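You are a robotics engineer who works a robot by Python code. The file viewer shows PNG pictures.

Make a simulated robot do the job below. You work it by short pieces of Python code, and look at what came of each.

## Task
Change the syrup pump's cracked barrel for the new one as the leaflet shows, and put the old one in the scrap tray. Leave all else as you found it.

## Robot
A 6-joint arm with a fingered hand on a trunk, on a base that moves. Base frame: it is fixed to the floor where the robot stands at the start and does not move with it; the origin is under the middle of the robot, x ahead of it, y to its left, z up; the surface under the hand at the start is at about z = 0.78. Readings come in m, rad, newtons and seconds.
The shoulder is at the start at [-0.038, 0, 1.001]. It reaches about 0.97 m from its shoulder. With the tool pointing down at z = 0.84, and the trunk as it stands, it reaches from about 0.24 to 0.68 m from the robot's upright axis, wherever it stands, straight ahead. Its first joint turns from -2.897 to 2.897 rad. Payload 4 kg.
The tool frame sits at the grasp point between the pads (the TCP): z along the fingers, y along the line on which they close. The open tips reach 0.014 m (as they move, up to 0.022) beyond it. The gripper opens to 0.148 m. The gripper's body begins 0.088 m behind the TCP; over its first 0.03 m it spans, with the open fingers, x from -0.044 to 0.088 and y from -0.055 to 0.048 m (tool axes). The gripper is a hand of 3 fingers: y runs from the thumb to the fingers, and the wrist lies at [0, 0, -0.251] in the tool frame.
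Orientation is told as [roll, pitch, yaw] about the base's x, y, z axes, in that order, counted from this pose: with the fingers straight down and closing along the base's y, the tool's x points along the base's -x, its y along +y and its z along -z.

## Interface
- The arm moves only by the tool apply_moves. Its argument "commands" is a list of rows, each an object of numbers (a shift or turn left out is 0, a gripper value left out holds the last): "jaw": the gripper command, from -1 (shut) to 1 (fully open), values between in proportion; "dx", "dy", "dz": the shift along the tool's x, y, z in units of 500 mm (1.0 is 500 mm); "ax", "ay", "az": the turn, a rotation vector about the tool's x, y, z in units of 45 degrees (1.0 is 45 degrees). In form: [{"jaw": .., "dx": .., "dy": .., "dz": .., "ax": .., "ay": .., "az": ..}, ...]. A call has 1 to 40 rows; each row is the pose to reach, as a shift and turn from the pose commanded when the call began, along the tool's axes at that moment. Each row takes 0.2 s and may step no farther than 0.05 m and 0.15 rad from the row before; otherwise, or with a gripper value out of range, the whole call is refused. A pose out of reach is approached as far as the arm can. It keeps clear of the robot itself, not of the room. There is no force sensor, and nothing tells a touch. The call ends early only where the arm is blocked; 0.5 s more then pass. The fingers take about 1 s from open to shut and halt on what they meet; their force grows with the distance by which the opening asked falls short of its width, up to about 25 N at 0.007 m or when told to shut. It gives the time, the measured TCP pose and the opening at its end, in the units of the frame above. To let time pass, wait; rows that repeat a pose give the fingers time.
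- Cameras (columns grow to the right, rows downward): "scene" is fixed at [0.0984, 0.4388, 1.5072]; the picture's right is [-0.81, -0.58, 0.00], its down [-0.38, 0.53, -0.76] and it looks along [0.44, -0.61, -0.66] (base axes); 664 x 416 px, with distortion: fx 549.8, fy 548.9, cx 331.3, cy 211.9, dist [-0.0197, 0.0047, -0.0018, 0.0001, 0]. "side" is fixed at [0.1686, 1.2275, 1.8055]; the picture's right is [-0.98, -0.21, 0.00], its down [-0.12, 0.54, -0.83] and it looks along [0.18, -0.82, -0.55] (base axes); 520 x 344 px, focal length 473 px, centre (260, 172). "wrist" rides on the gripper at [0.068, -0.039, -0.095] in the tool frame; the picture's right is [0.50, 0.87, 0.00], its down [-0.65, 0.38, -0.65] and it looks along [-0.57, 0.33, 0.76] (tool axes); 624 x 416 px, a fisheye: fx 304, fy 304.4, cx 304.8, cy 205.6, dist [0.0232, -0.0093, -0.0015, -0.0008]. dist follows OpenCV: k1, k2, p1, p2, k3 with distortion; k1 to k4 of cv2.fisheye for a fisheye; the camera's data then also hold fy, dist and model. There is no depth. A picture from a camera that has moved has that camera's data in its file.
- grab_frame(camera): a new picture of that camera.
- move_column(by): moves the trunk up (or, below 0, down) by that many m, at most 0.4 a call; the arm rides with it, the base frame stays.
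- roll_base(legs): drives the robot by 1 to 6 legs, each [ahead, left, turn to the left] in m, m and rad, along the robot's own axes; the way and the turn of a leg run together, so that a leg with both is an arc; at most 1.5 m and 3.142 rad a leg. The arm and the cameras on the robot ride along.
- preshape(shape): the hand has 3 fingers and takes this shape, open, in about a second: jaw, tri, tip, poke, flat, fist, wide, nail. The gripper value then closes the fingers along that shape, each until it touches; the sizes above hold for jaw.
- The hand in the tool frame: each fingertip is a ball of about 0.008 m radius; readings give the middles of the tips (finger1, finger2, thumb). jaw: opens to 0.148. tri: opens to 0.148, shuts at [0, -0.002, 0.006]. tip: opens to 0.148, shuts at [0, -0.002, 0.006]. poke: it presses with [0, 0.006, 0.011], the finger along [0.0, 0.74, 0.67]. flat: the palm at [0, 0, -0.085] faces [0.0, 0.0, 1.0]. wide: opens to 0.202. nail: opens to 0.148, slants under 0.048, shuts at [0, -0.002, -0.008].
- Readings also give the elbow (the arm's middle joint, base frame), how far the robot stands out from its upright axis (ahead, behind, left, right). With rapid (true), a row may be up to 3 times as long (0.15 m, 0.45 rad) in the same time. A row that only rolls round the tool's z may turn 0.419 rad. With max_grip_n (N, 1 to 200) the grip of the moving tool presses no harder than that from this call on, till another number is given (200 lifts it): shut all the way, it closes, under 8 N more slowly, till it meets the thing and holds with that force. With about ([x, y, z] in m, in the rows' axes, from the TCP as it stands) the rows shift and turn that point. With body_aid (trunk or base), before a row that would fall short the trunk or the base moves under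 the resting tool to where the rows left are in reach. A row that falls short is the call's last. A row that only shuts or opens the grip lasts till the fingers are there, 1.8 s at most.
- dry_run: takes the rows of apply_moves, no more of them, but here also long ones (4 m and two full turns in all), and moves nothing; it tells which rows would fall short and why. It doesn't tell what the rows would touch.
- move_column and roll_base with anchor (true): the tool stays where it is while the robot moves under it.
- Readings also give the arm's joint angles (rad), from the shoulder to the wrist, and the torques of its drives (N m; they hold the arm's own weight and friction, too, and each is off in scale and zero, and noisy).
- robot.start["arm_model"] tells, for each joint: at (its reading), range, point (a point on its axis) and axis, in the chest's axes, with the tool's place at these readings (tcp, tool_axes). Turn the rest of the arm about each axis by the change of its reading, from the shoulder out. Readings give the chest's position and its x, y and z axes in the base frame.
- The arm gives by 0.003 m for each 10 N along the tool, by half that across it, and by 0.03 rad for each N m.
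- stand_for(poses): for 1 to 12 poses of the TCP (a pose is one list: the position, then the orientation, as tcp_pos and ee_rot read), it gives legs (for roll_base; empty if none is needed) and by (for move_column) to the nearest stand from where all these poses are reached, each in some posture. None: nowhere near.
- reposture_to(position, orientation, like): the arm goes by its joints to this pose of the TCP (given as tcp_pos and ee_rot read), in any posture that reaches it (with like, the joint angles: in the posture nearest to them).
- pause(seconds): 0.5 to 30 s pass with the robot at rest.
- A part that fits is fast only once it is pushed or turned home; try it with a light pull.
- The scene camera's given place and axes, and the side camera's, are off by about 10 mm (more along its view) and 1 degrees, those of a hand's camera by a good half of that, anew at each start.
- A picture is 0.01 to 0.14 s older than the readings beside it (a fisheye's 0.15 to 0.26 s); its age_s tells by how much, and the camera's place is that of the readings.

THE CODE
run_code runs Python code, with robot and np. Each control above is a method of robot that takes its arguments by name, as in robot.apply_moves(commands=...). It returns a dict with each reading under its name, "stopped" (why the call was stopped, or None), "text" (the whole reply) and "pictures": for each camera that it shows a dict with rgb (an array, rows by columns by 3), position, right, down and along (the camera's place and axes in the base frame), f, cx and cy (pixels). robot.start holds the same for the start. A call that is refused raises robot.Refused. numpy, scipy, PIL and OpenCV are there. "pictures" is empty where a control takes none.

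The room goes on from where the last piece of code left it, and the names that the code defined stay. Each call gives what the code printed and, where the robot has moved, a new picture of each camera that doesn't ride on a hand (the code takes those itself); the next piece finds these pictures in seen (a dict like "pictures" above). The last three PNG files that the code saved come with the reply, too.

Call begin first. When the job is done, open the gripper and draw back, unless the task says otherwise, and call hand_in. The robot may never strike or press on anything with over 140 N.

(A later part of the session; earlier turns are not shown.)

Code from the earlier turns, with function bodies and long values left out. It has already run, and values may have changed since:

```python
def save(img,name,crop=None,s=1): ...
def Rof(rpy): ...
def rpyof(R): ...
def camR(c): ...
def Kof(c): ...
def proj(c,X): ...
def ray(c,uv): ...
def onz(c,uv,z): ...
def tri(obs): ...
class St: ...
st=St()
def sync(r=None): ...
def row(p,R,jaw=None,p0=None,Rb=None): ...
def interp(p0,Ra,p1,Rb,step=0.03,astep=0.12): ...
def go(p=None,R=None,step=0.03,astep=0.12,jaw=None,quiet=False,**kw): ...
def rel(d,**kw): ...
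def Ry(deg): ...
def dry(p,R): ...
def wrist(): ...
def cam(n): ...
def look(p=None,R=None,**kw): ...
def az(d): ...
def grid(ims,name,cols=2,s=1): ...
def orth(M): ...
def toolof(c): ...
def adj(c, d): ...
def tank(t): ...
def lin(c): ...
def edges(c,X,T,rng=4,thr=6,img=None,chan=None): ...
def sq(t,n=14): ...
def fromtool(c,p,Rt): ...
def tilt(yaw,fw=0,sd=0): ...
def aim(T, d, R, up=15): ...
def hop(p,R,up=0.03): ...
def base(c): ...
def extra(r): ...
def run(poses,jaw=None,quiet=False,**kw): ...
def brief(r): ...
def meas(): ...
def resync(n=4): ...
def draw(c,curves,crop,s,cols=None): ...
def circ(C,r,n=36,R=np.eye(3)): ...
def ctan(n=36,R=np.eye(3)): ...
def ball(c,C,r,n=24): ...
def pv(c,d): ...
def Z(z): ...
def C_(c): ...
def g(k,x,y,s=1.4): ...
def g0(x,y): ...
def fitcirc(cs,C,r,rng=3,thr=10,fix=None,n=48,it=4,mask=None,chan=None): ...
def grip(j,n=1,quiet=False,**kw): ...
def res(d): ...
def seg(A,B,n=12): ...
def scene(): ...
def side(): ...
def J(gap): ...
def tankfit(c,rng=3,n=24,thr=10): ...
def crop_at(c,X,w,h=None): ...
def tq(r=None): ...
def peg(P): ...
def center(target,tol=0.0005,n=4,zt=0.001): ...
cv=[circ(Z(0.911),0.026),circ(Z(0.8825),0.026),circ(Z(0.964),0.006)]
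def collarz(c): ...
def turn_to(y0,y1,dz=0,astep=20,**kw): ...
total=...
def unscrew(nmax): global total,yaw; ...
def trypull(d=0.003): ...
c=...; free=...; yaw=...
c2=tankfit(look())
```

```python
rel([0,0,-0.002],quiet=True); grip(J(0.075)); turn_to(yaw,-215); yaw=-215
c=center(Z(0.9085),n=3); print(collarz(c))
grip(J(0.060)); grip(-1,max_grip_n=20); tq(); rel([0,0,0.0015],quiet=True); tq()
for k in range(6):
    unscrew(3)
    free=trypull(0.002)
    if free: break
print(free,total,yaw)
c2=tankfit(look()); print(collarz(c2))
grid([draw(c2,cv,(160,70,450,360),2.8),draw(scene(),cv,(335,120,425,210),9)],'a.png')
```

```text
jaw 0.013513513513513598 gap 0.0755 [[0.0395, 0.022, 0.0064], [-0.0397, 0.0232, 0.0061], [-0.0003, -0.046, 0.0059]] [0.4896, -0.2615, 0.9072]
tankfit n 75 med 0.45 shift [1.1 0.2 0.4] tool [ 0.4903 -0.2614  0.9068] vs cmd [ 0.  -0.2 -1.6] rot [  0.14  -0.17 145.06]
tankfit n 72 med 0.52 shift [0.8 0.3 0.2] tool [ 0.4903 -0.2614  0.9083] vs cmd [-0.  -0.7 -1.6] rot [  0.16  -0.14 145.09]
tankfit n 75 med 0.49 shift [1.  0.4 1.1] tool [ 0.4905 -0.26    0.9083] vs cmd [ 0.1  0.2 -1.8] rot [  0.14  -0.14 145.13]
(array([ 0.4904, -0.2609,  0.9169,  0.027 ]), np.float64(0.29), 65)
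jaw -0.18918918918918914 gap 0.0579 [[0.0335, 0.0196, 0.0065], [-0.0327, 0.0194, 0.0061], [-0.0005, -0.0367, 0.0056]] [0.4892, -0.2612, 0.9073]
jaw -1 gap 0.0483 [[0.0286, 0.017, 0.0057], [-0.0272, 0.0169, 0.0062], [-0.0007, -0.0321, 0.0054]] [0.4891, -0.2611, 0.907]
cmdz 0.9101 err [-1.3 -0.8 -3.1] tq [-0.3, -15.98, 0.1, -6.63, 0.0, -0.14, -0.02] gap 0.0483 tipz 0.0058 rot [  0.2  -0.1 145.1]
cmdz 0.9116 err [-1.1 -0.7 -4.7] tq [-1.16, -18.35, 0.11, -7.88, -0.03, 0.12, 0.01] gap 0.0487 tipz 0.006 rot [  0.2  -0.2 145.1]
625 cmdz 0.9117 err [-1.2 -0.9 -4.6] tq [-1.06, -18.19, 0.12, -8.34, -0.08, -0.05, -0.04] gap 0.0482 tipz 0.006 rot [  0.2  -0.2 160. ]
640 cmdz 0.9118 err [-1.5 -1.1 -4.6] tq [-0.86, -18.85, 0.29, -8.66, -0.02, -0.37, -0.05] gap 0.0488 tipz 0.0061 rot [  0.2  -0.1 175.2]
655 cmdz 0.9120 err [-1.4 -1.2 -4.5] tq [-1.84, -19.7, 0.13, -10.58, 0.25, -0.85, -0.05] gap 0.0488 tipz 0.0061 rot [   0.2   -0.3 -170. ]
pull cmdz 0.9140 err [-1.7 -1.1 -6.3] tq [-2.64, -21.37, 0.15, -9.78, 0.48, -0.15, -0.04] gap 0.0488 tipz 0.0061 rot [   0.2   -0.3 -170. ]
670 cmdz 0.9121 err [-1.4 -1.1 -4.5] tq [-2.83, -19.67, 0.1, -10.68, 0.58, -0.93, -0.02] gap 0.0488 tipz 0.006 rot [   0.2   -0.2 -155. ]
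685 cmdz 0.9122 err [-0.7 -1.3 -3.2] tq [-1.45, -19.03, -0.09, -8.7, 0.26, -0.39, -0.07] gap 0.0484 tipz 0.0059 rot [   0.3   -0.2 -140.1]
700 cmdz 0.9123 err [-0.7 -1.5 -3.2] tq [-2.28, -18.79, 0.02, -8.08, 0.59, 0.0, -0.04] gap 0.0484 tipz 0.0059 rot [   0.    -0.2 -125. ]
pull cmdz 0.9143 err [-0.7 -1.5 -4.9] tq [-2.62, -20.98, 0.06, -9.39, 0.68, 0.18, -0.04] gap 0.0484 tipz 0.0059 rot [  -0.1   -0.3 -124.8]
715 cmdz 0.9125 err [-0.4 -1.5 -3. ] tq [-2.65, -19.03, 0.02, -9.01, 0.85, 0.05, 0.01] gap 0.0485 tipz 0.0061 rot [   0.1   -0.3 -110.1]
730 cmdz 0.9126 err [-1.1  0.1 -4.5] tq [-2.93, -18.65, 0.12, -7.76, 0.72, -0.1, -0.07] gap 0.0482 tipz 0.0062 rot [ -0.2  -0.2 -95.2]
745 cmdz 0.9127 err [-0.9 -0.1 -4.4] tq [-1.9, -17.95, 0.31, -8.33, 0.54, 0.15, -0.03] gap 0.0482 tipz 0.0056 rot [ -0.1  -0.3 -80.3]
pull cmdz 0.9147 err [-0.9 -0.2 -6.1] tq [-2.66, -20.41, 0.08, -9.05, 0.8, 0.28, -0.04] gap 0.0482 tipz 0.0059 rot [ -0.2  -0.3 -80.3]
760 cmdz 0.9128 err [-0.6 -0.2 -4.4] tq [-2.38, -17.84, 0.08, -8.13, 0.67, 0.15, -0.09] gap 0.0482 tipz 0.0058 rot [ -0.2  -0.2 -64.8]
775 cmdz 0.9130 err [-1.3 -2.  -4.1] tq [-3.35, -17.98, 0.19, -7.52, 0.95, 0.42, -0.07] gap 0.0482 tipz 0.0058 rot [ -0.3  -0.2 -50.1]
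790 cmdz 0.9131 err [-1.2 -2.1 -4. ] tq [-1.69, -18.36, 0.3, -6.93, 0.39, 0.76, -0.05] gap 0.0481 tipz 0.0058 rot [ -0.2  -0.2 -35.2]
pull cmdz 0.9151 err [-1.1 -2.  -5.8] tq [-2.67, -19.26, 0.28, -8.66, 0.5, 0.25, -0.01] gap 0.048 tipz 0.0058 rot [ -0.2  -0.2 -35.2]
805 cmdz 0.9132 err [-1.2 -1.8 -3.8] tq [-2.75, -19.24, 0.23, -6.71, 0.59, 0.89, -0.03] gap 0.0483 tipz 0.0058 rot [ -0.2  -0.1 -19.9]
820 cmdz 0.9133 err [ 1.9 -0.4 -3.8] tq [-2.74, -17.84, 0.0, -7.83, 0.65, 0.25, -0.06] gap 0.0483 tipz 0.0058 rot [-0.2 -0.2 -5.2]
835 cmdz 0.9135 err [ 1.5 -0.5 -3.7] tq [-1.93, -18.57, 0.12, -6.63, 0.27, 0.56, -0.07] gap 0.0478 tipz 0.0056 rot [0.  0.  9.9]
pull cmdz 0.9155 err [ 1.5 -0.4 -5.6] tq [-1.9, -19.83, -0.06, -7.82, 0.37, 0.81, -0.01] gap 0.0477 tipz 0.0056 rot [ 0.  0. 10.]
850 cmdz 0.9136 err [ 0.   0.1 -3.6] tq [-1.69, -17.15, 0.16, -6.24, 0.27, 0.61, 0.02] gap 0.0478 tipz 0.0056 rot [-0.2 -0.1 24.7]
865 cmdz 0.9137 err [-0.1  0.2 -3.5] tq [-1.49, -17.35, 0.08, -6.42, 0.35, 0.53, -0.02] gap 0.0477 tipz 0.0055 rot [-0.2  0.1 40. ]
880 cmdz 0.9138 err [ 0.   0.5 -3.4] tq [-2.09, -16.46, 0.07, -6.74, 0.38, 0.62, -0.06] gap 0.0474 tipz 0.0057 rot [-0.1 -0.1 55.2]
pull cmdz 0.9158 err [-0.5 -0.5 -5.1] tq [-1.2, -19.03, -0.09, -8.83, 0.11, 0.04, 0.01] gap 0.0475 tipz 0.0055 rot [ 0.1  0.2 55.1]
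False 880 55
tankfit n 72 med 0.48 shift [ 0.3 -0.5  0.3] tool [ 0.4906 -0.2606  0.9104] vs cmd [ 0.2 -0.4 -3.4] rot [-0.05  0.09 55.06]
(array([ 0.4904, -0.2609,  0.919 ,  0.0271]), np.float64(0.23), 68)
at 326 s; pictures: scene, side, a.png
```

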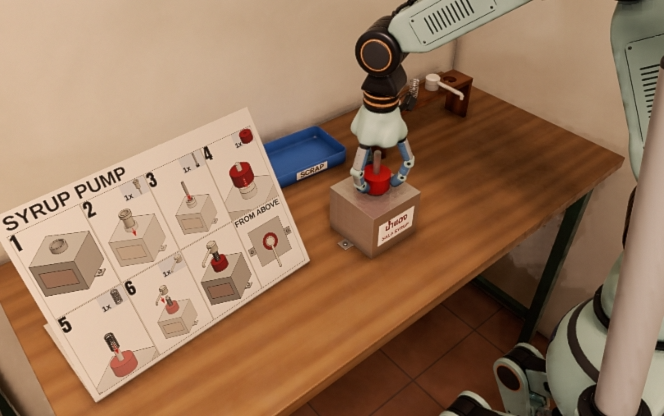

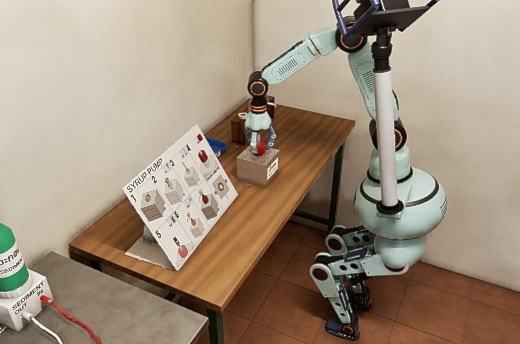

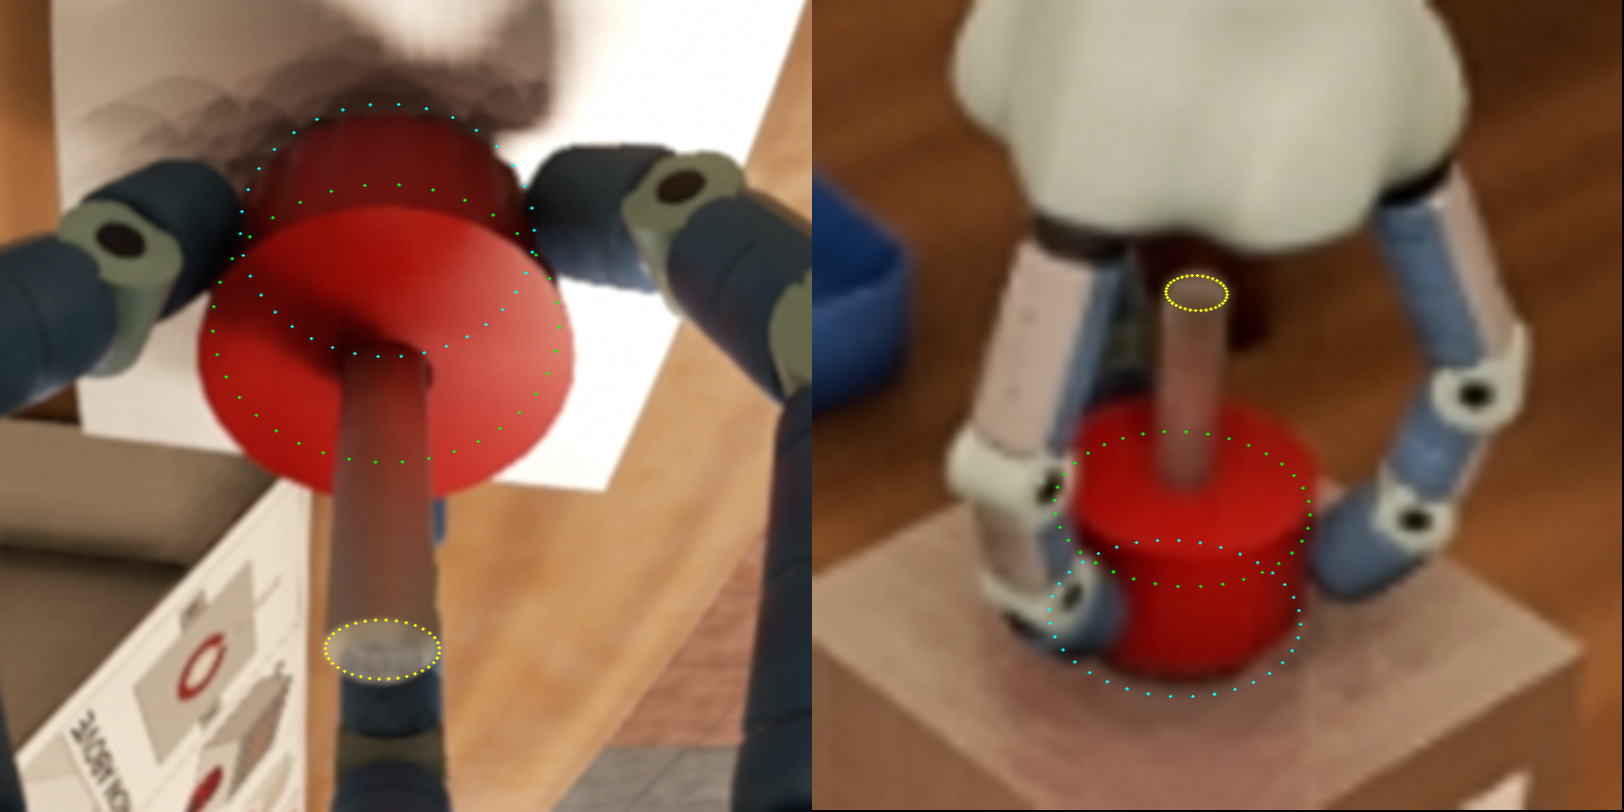

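```python
rel([0,0,-0.0015],quiet=True); grip(J(0.075)); turn_to(yaw,-215); yaw=-215
c=center(Z(0.9105),n=3); print(collarz(c))
grip(J(0.060)); grip(-1,max_grip_n=20); tq(); rel([0,0,0.0015],quiet=True); tq()
for k in range(9):
    unscrew(2)
    free=trypull(0.0025)
    if free: break
print(free,total,yaw)
c2=tankfit(look()); print(collarz(c2))
grid([draw(c2,cv,(160,70,450,360),2.8),draw(scene(),cv,(335,120,425,210),9)],'a.png')
```

```text
jaw 0.013513513513513598 gap 0.0755 [[0.0397, 0.022, 0.0061], [-0.04, 0.0234, 0.0064], [0.0005, -0.0464, 0.0058]] [0.4889, -0.2599, 0.9104]
tankfit n 74 med 0.46 shift [ 0.8 -0.8  0.8] tool [ 0.4901 -0.2605  0.911 ] vs cmd [-0.3 -0.2 -1.3] rot [  0.01  -0.23 144.91]
(array([ 0.4904, -0.2609,  0.9135,  0.0274]), np.float64(0.76), 19)
jaw -0.18918918918918914 gap 0.0589 [[0.0328, 0.0189, 0.0056], [-0.0322, 0.0187, 0.006], [-0.0003, -0.0378, 0.0065]] [0.4901, -0.2597, 0.9109]
jaw -1 gap 0.0508 [[0.029, 0.0169, 0.0057], [-0.0283, 0.0165, 0.0058], [-0.0003, -0.0327, 0.0068]] [0.4901, -0.2598, 0.9109]
cmdz 0.9123 err [-0.3  0.5 -1.4] tq [-0.4, -15.33, 0.22, -6.56, 0.13, -0.08, -0.05] gap 0.0508 tipz 0.0061 rot [  0.1  -0.2 145. ]
cmdz 0.9138 err [ 0.   0.8 -3.2] tq [-2.14, -18.15, -0.18, -7.08, 0.37, 0.43, -0.01] gap 0.0497 tipz 0.0052 rot [  0.1  -0.2 145. ]
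895 cmdz 0.9140 err [ 0.1  0.6 -3.3] tq [-0.82, -17.99, 0.02, -8.76, 0.03, -0.11, -0.01] gap 0.0494 tipz 0.0052 rot [  0.1  -0.1 160.1]
910 cmdz 0.9141 err [ 0.2  0.5 -3.2] tq [-0.97, -18.43, 0.15, -8.57, 0.08, -0.25, -0.05] gap 0.0495 tipz 0.0052 rot [  0.2  -0.2 174.9]
pull cmdz 0.9166 err [ 0.   0.4 -5.3] tq [-1.47, -21.57, 0.11, -10.47, -0.06, -0.32, -0.01] gap 0.0492 tipz 0.0053 rot [  0.2  -0.2 174.8]
925 cmdz 0.9142 err [ 0.   0.8 -3.2] tq [-1.94, -17.45, 0.19, -9.22, 0.51, -0.89, -0.05] gap 0.0488 tipz 0.0057 rot [   0.2   -0.1 -170.1]
940 cmdz 0.9143 err [ 0.2  0.4 -3.1] tq [-1.53, -17.05, -0.01, -8.88, 0.45, -0.73, 0.02] gap 0.0488 tipz 0.0055 rot [   0.3    0.1 -154.9]
pull cmdz 0.9168 err [-0.3 -0.  -5.8] tq [-1.57, -21.03, 0.16, -10.53, 0.29, -0.32, 0.02] gap 0.0487 tipz 0.0057 rot [   0.2    0.  -154.9]
955 cmdz 0.9145 err [-0.2 -0.2 -3.6] tq [-1.02, -17.93, 0.12, -8.85, 0.13, -0.16, -0.04] gap 0.0487 tipz 0.0057 rot [   0.1    0.1 -140.2]
970 cmdz 0.9146 err [-0.2 -0.4 -3.6] tq [-1.19, -17.96, 0.06, -8.82, 0.12, -0.16, -0.02] gap 0.0487 tipz 0.0057 rot [   0.1    0.1 -125. ]
pull cmdz 0.9171 err [-0.4 -0.3 -5.7] tq [-2.79, -21.32, 0.03, -9.96, 0.55, 0.18, 0.02] gap 0.0486 tipz 0.0057 rot [   0.1    0.  -125.1]
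985 cmdz 0.9147 err [-0.1 -0.2 -3.7] tq [-2.23, -16.89, 0.25, -7.61, 0.62, 0.13, 0.01] gap 0.0487 tipz 0.0056 rot [   0.1    0.2 -109.8]
1000 cmdz 0.9148 err [ 0.  -0.  -3.6] tq [-3.29, -17.68, 0.03, -6.94, 0.83, 0.1, -0.07] gap 0.0487 tipz 0.0056 rot [  0.1  -0.1 -95.3]
pull cmdz 0.9173 err [ 0.  -0.1 -5.8] tq [-2.69, -18.95, -0.1, -8.48, 0.76, 0.08, -0.04] gap 0.0485 tipz 0.0056 rot [  0.1   0.1 -94.9]
1015 cmdz 0.9150 err [ 0.2 -0.3 -3.6] tq [-2.57, -18.21, 0.11, -8.03, 0.56, 0.12, -0.07] gap 0.0485 tipz 0.0055 rot [ -0.1  -0.2 -80.2]
1030 cmdz 0.9151 err [ 0.7 -0.1 -3.4] tq [-2.13, -17.26, 0.2, -7.64, 0.53, 0.17, -0.09] gap 0.0486 tipz 0.006 rot [  0.1   0.  -64.9]
pull cmdz 0.9176 err [ 0.8 -0.1 -5.5] tq [-2.71, -20.9, 0.16, -9.49, 0.58, 0.12, 0.01] gap 0.0485 tipz 0.006 rot [  0.    0.  -64.9]
1045 cmdz 0.9152 err [ 0.8 -0.  -3.2] tq [-1.91, -17.97, -0.07, -8.39, 0.69, 0.05, 0.01] gap 0.0484 tipz 0.006 rot [ -0.1   0.1 -50. ]
1060 cmdz 0.9153 err [ 0.9  0.2 -3.1] tq [-2.19, -18.16, 0.18, -8.03, 0.63, 0.02, -0.03] gap 0.0484 tipz 0.006 rot [ -0.1  -0.2 -35.4]
pull cmdz 0.9178 err [ 0.1  0.4 -4.7] tq [-3.66, -20.6, 0.03, -9.19, 0.97, 0.35, -0.01] gap 0.0484 tipz 0.0056 rot [ -0.1  -0.2 -35.2]
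1075 cmdz 0.9155 err [ 0.   0.5 -2.7] tq [-2.57, -17.02, 0.09, -6.05, 0.85, 0.72, 0.02] gap 0.0484 tipz 0.0056 rot [ -0.3  -0.2 -19.9]
1090 cmdz 0.9156 err [ 0.5  0.4 -2.2] tq [-1.52, -15.37, 0.06, -5.13, 0.55, 0.66, 0.07] gap 0.0487 tipz 0.0058 rot [ 0.1 -0.2 -5. ]
free?
pull cmdz 0.9181 err [-0.3 -0.4 -2.5] tq [-1.66, -15.51, 0.08, -5.5, 0.26, 0.45, 0.06] gap 0.0487 tipz 0.0058 rot [ 0.1 -0.2 -4.9]
True 1090 -5
tankfit n 59 med 0.42 shift [-0.7  0.  -0.1] tool [ 0.49   -0.2603  0.9148] vs cmd [-0.3 -0.1 -3.3] rot [-0.04 -0.2  -4.92]
(array([ 0.4904, -0.2609,  0.9137,  0.0274]), np.float64(0.33), 14)
at 352 s; pictures: scene, side, a.png
```

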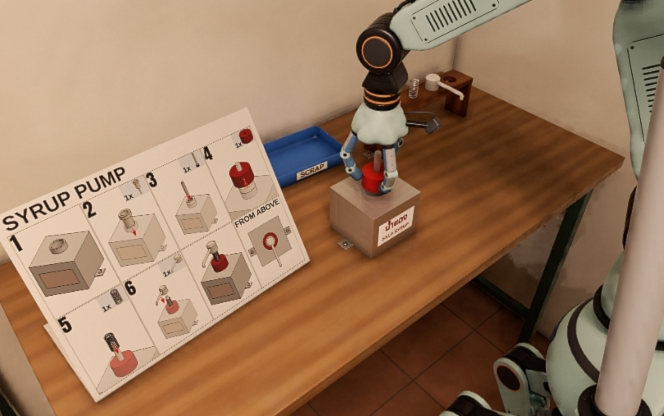

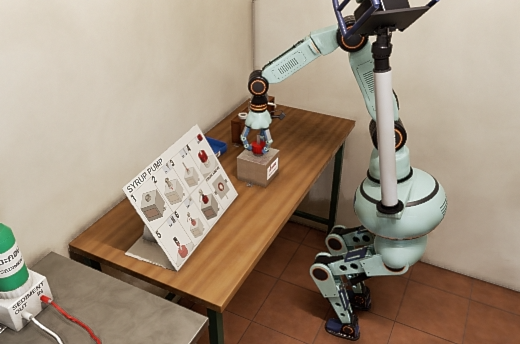

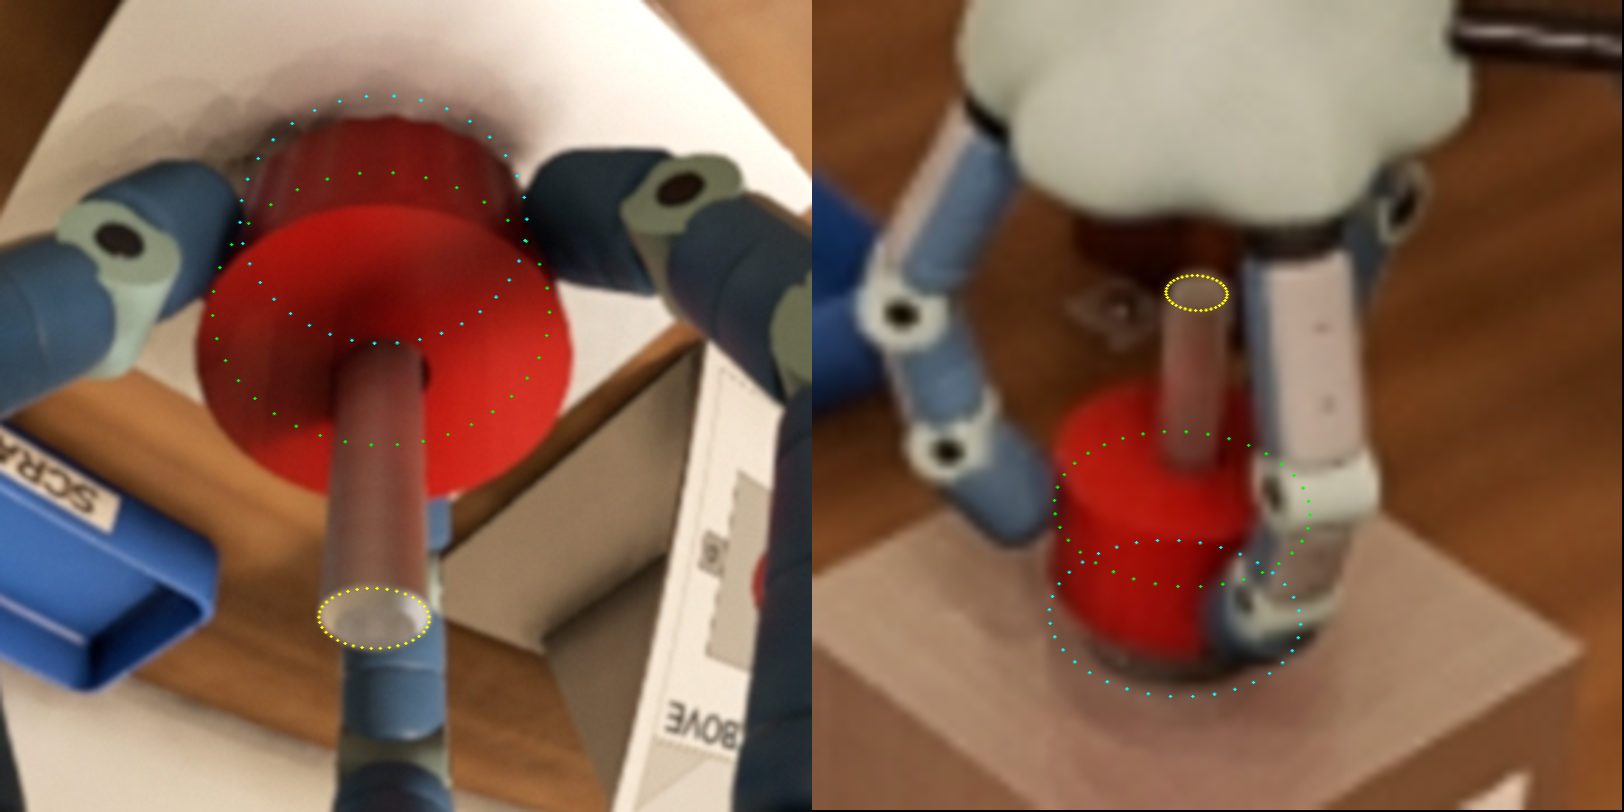

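```python
ims=[]
rel([0.0003,0.0,0],quiet=True)
for dz in [0.012,0.03,0.045]:
    rel([0,0,dz],step=0.005,quiet=True); tq(); c=tankfit(look()); ims.append(draw(c,cv[2:],(190,30,420,290),2.5)); ims.append(draw(scene(),cv[2:],(335,110,425,210),6.4))
grid([ims[i] for i in (0,2,4,1,3,5)],'a.png',3); CG1=c
```

```text
cmdz 0.9301 err [-0.1  0.1 -2.8] tq [-0.92, -15.07, 0.21, -6.89, 0.04, 0.07, -0.04] gap 0.0487 tipz 0.0057 rot [ 0.1 -0.1 -5. ]
tankfit n 49 med 0.32 shift [-0.4  0.  -0.4] tool [ 0.4905 -0.2601  0.9268] vs cmd [-0.2  0.2 -3.3] rot [ 0.02 -0.07 -5.  ]
cmdz 0.9601 err [-1.6  0.9 -1.1] tq [-0.86, -15.59, 0.2, -7.26, -0.01, 0.01, -0.01] gap 0.0487 tipz 0.0057 rot [ 0.1  0.1 -4.8]
tankfit n 49 med 0.28 shift [-0.3 -0.7  0.6] tool [ 0.4898 -0.2604  0.959 ] vs cmd [-0.9 -0.1 -1.1] rot [ 0.1  -0.06 -4.95]
cmdz 1.0051 err [-1.4 -1.8 -0.8] tq [-0.55, -14.02, 0.07, -7.16, 0.02, -0.08, 0.0] gap 0.0486 tipz 0.0058 rot [ 0.1 -0.1 -4.9]
tankfit n 58 med 0.26 shift [-0.   0.4 -0.4] tool [ 0.4908 -0.2612  1.0035] vs cmd [ 0.1 -0.9 -1.6] rot [ 0.07 -0.05 -4.98]
at 358 s; pictures: scene, side, a.png
```

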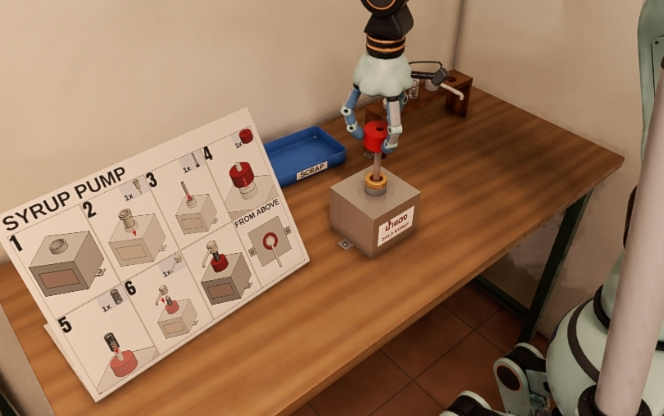

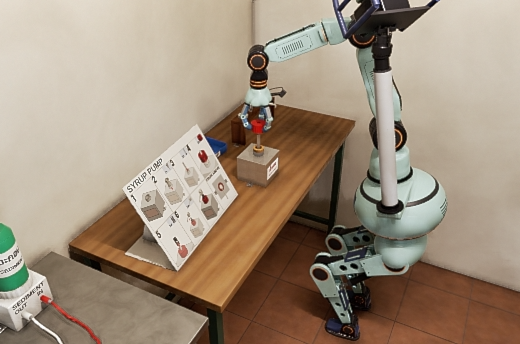

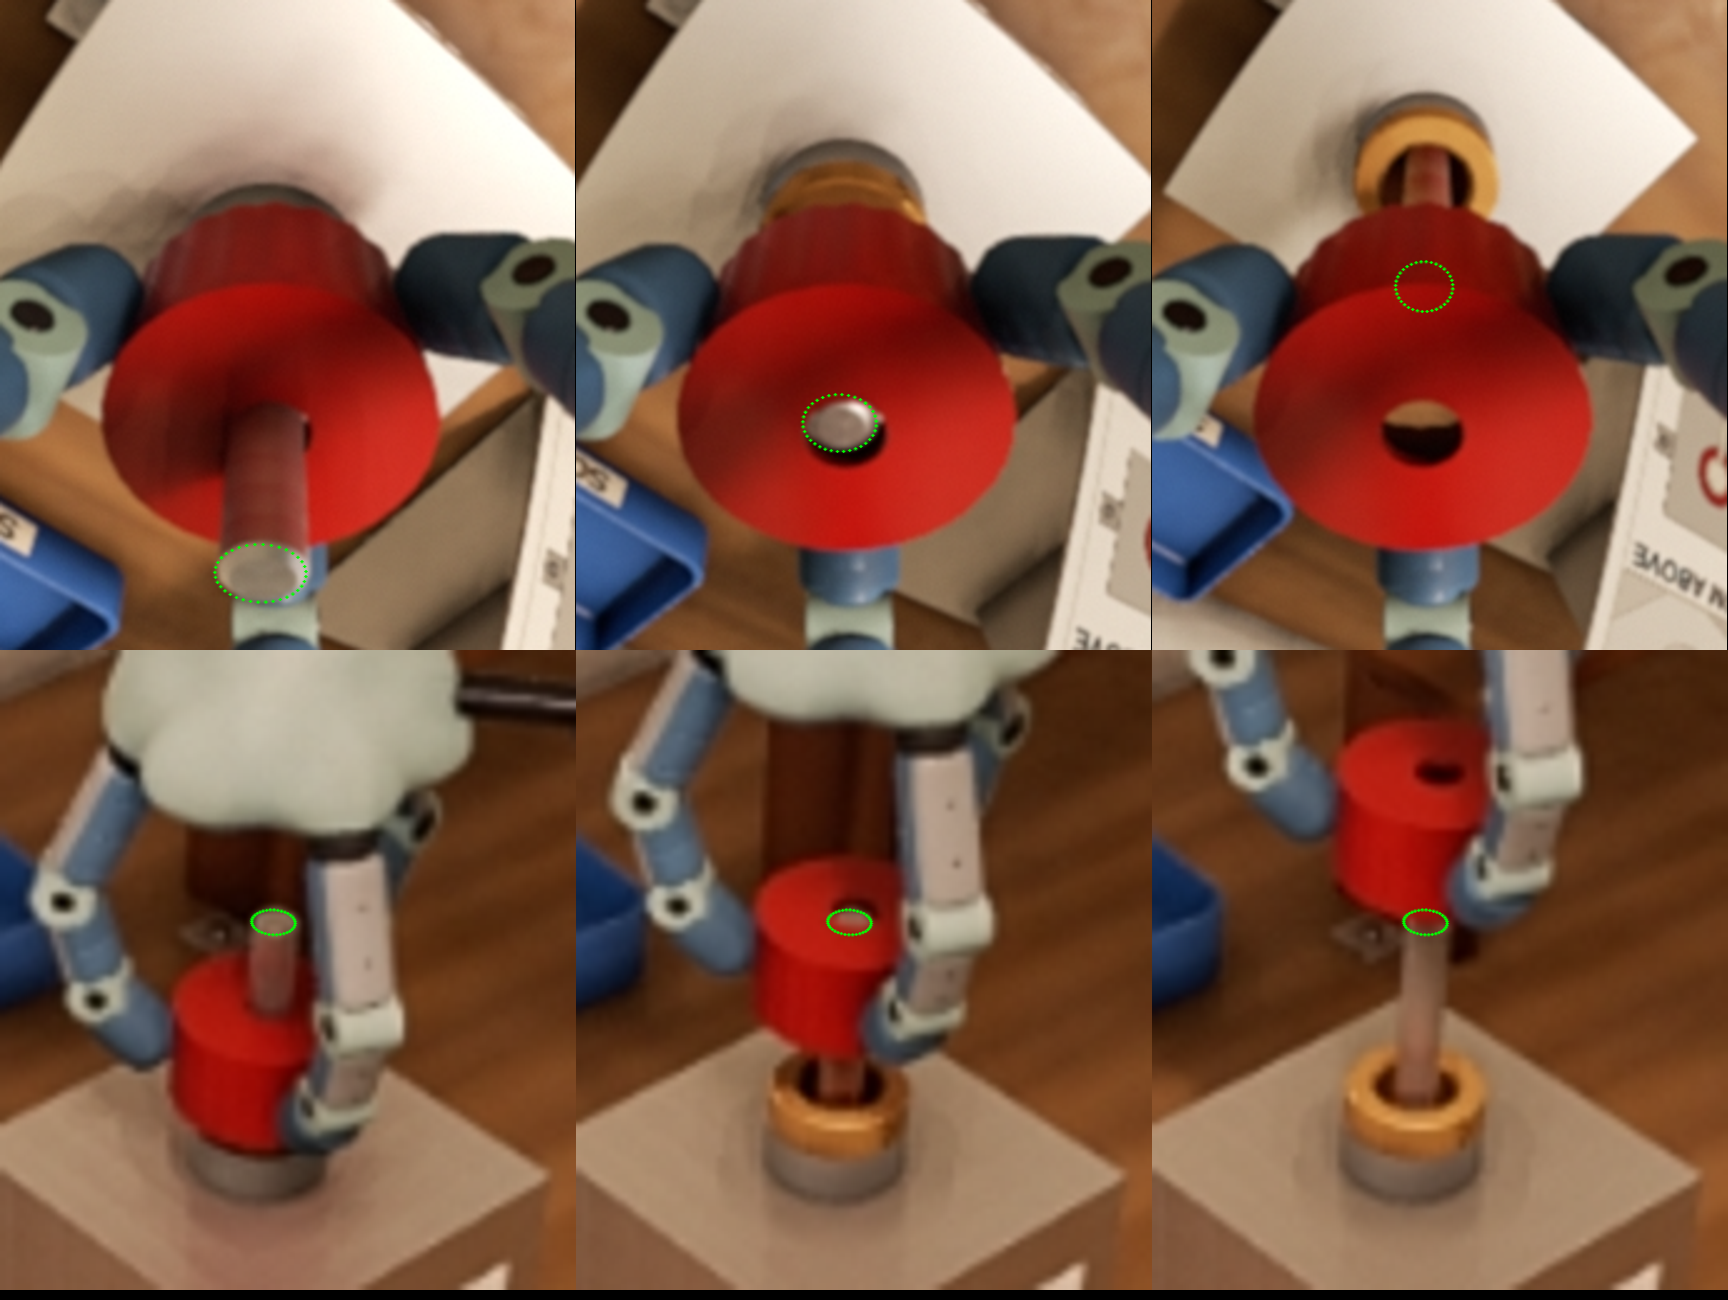

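```python
CP=np.array([0.45,-0.46,0])
rel([0,0,0.01],quiet=True); go(CP+[0,0,1.0],step=0.025,quiet=True); go(CP+[0,0,0.82],step=0.02,quiet=True); tq(); t0=st.r['joint torques'][1]
for z in [0.810,0.806,0.804,0.8025,0.801,0.7995,0.798]:
    go(CP+[0,0,z],quiet=True); tq()
    if st.r['joint torques'][1]-t0>1.3: break
c=C_(look()); print(c['tool'][0])
grid([draw(c,[circ(CP+[0,0,0.78],0.027),circ(CP+[0,0,0.809],0.027)],(160,70,450,360),2.8),draw(scene(),[circ(CP+[0,0,0.78],0.027)],(400,120,500,220),8)],'a.png')
```

```text
cmdz 0.8200 err [ 0.  -2.3 -3.8] tq [0.14, -17.28, 0.14, -5.2, -0.02, -0.08, 0.07] gap 0.0486 tipz 0.0056 rot [ 0.1  0.1 -4.9]
cmdz 0.8100 err [ 0.4 -1.3 -2. ] tq [0.51, -16.85, 0.38, -5.03, 0.04, -0.12, 0.02] gap 0.0486 tipz 0.0056 rot [ 0.1  0.  -5. ]
cmdz 0.8060 err [-1.   0.2 -2.8] tq [0.44, -16.83, 0.18, -4.92, 0.03, -0.05, -0.02] gap 0.0486 tipz 0.0056 rot [-0.1 -0.2 -5. ]
cmdz 0.8040 err [-1.6 -0.5 -1. ] tq [0.24, -16.9, -0.16, -5.11, 0.03, -0.09, -0.01] gap 0.0486 tipz 0.0056 rot [-0.1 -0.2 -5.1]
cmdz 0.8025 err [-1.2 -0.1  0.1] tq [-0.14, -16.77, 0.22, -4.41, -0.02, 0.18, 0.04] gap 0.0486 tipz 0.0056 rot [-0.1 -0.2 -5. ]
cmdz 0.8010 err [-1.2 -0.1  1.1] tq [0.01, -14.37, 0.03, -3.99, -0.03, -0.05, 0.06] gap 0.0486 tipz 0.0051 rot [-0.1 -0.1 -5. ]
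[ 0.4491 -0.4601  0.8013]
at 366 s; pictures: scene, side, a.png
```

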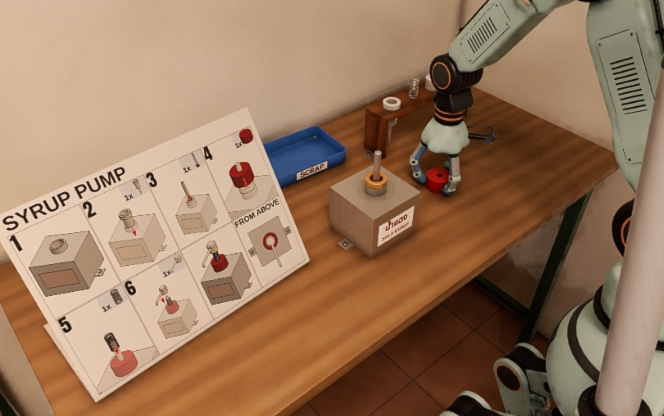

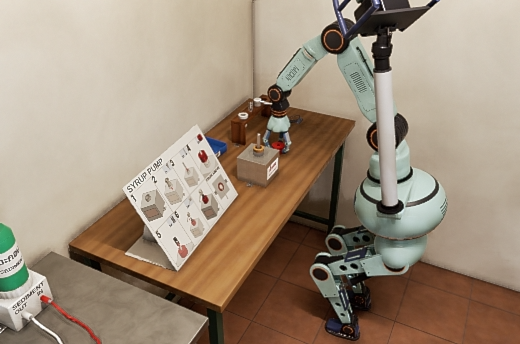

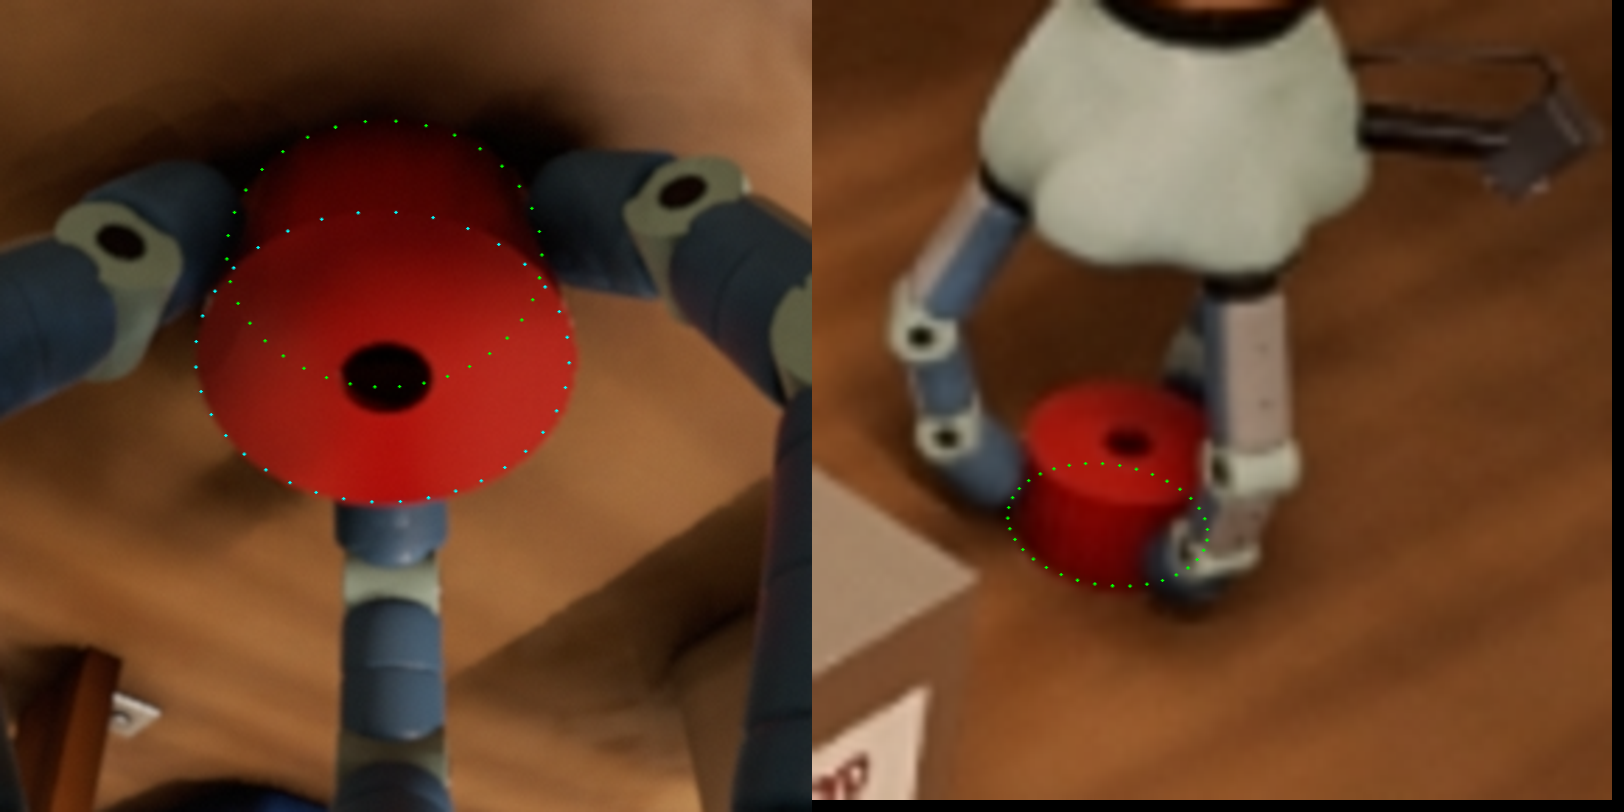

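```python
rel([0,0,0.001],quiet=True); grip(J(0.060)); grip(J(0.08)); CPK=C_(look())
go(CP+[0,0,0.88],step=0.015,quiet=True); CPK2=C_(look())
go(CP+[0,0,1.02],step=0.03,quiet=True)
R=tilt(-44.6,35,0); go(aim(Z(0.92),0.20,R,12)+[0,0,0.02],R,jaw=J(0.09),quiet=True); go(aim(Z(0.92),0.20,R,12)); ca=tankfit(look())
hop(Z(1.0),Ry(-14.6),0.03); cb=center(Z(1.0),n=2)
cv=[circ(Z(0.88),0.021),circ(Z(0.894),0.021),circ(Z(0.906),0.020),circ(Z(0.906),0.0117),circ(Z(0.964),0.006)]
grid([draw(k,cv,crop_at(k,Z(0.92),60,85),6.5) for k in (ca,cb)],'a.png')
```

```text
jaw -0.18918918918918914 gap 0.0594 [[0.0325, 0.0194, 0.006], [-0.0314, 0.0183, 0.0049], [0.0003, -0.0365, 0.0064]] [0.4489, -0.4598, 0.8005]
jaw 0.08108108108108114 gap 0.0797 [[0.0414, 0.0241, 0.0062], [-0.0411, 0.0242, 0.0065], [0.0009, -0.048, 0.0053]] [0.449, -0.4598, 0.8006]
t 374.9 tcp [0.4297, -0.2463, 0.9725] err mm [-1.8 -0.5 -2.8] rot [ 19.2 -29.7 -49.7] gap 0.0888 stop None
tankfit n 89 med 0.22 shift [-0.2 -0.6  0.2] tool [ 0.4293 -0.2467  0.9729] vs cmd [-2.2 -0.9 -2.5] rot [ 19.16 -29.56 -49.83]
tankfit n 87 med 0.23 shift [-0.2  0.6  0.3] tool [ 0.4908 -0.2597  0.9981] vs cmd [ 0.4  1.2 -1.9] rot [ -0.11   0.04 -14.49]
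tankfit n 89 med 0.26 shift [-0.2 -0.2 -0. ] tool [ 0.4904 -0.2612  0.9993] vs cmd [ 0.4  0.8 -2.4] rot [ -0.11   0.05 -14.49]
at 379 s; pictures: scene, side, a.png
```

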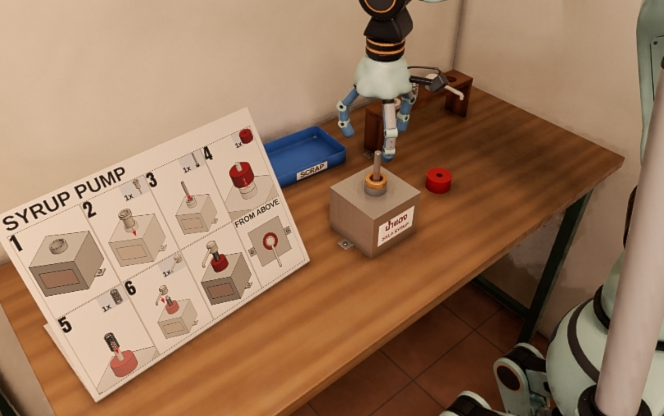

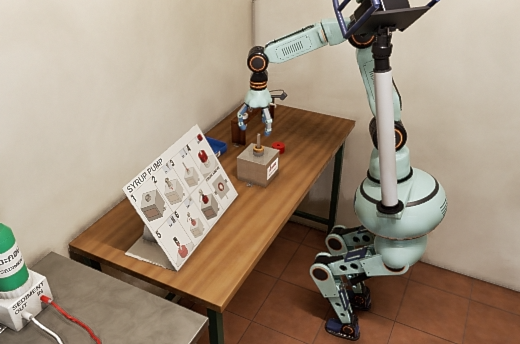

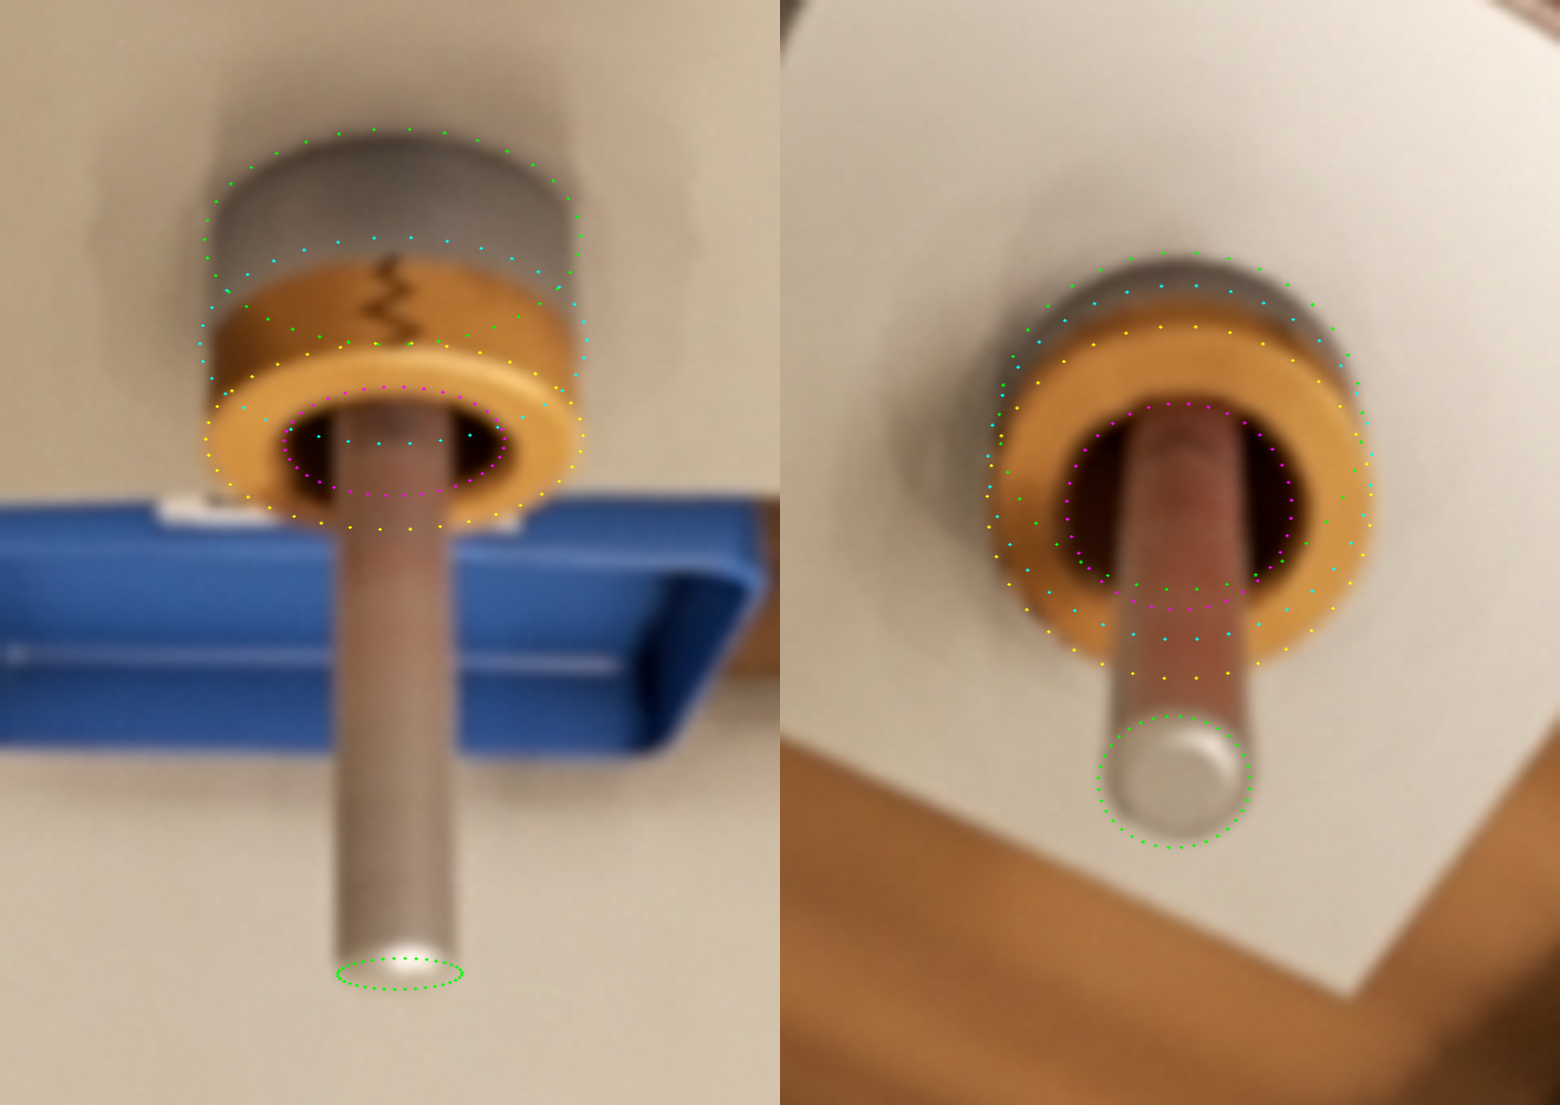

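```python
YB=-14.6
go(None,None,jaw=J(0.062),quiet=True)
rel([0,0,-0.06],step=0.015,quiet=True); center(Z(0.94),n=2); rel([0,0,-0.030],step=0.01,quiet=True)
c0=center(Z(0.9095),zt=0.0006)
grip(J(0.050)); grip(-1,max_grip_n=15); c1=tankfit(look()); tq()
cv=[circ(Z(0.896),0.020),circ(Z(0.907),0.020),circ(Z(0.964),0.006)]
grid([draw(k,cv,(170,70,440,340),3) for k in (c0,c1)],'a.png')
```

```text
tankfit n 74 med 0.28 shift [-0.2 -0.4  0.2] tool [ 0.4893 -0.2626  0.9396] vs cmd [-0.7 -0.6 -2. ] rot [ -0.1    0.06 -14.51]
tankfit n 76 med 0.24 shift [ 0.  -0.4 -0.6] tool [ 0.4909 -0.2613  0.9398] vs cmd [-0.1 -0.8 -2.2] rot [ -0.09   0.05 -14.55]
tankfit n 72 med 0.3 shift [-0.3 -0.4  0.1] tool [ 0.4908 -0.2597  0.9101] vs cmd [-0.2  0.8 -1.9] rot [ -0.1    0.07 -14.55]
tankfit n 70 med 0.31 shift [-1.1 -0.4  1.2] tool [ 0.4906 -0.2611  0.9091] vs cmd [ 0.   0.5 -2.4] rot [ -0.15   0.07 -14.57]
jaw -0.32432432432432423 gap 0.0505 [[0.0282, 0.0166, 0.0058], [-0.0277, 0.0152, 0.0058], [0.0002, -0.0327, 0.0054]] [0.4915, -0.261, 0.9079]
jaw -1 gap 0.0373 [[0.0214, 0.0122, 0.0048], [-0.0216, 0.0118, 0.0043], [-0.0003, -0.0255, 0.0058]] [0.4915, -0.2609, 0.9077]
tankfit n 70 med 0.38 shift [-1.1 -0.3  1.2] tool [ 0.4906 -0.261   0.9088] vs cmd [ 0.1  0.6 -2.6] rot [ -0.16   0.07 -14.56]
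cmdz 0.9115 err [ 0.9  0.6 -3.8] tq [-0.66, -15.94, 0.13, -6.67, 0.0, -0.03, -0.02] gap 0.0373 tipz 0.0049 rot [ -0.1   0.1 -14.4]
at 388 s; pictures: scene, side, a.png
```

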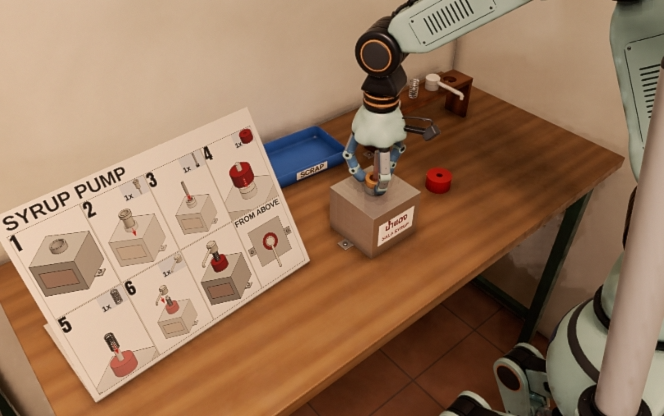

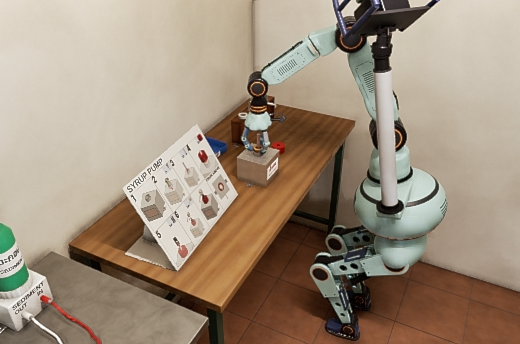

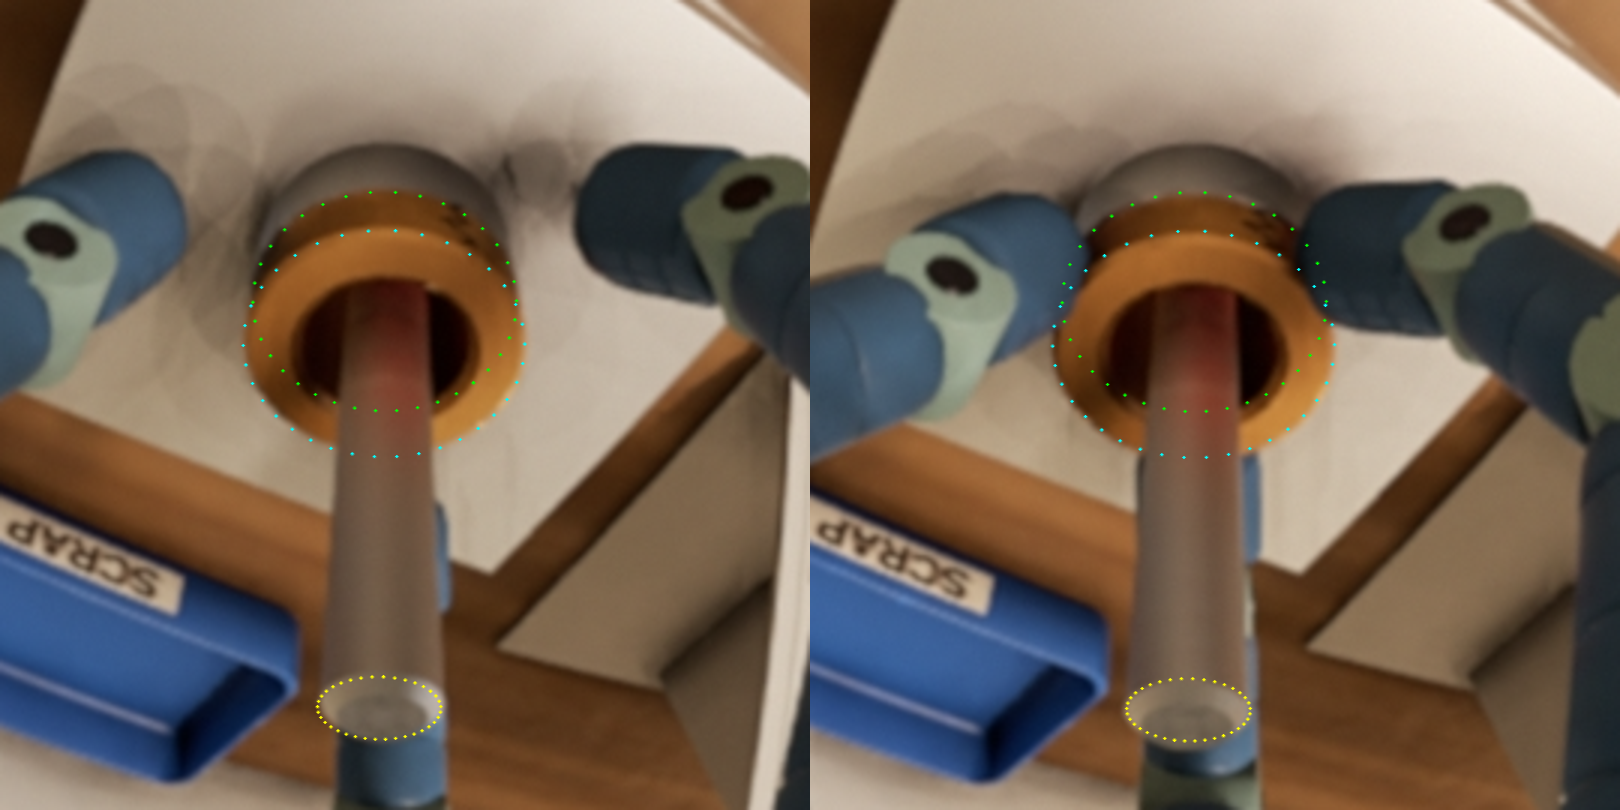

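```python
for i in range(5):
    rel([0,0,0.002],quiet=True); tq()
    if st.r['joint torques'][1]<-23: break
c2=tankfit(look())
grid([draw(c2,cv,(170,70,440,340),3),draw(scene(),cv,(335,120,425,210),9)],'a.png')
```

```text
cmdz 0.9135 err [-1.2  2.1 -2.8] tq [-1.22, -16.3, 0.21, -6.63, 0.14, 0.17, 0.01] gap 0.0373 tipz 0.0049 rot [ -0.1   0.1 -14.4]
cmdz 0.9155 err [-0.5  0.8 -1. ] tq [-0.56, -15.32, 0.09, -5.89, 0.11, 0.18, -0.06] gap 0.0372 tipz 0.0052 rot [ -0.1   0.1 -14.4]
cmdz 0.9175 err [-0.7  0.2 -1.7] tq [-0.65, -15.55, 0.2, -6.79, 0.02, 0.1, -0.01] gap 0.0372 tipz 0.0052 rot [ -0.1   0.1 -14.4]
cmdz 0.9195 err [-0.4 -0.6 -1.2] tq [-0.74, -15.13, 0.05, -6.47, -0.26, 0.24, 0.04] gap 0.0371 tipz 0.0052 rot [  0.    0.1 -14.5]
cmdz 0.9215 err [ 0.  -0.2 -1.9] tq [-0.67, -15.84, 0.11, -6.87, -0.03, 0.11, 0.01] gap 0.0372 tipz 0.0052 rot [ -0.1   0.1 -14.4]
tankfit n 69 med 0.38 shift [-1.1  0.4  0.4] tool [ 0.49   -0.2616  0.9195] vs cmd [-0.5 -0.  -2. ] rot [ -0.13   0.1  -14.49]
at 391 s; pictures: scene, side, a.png
```

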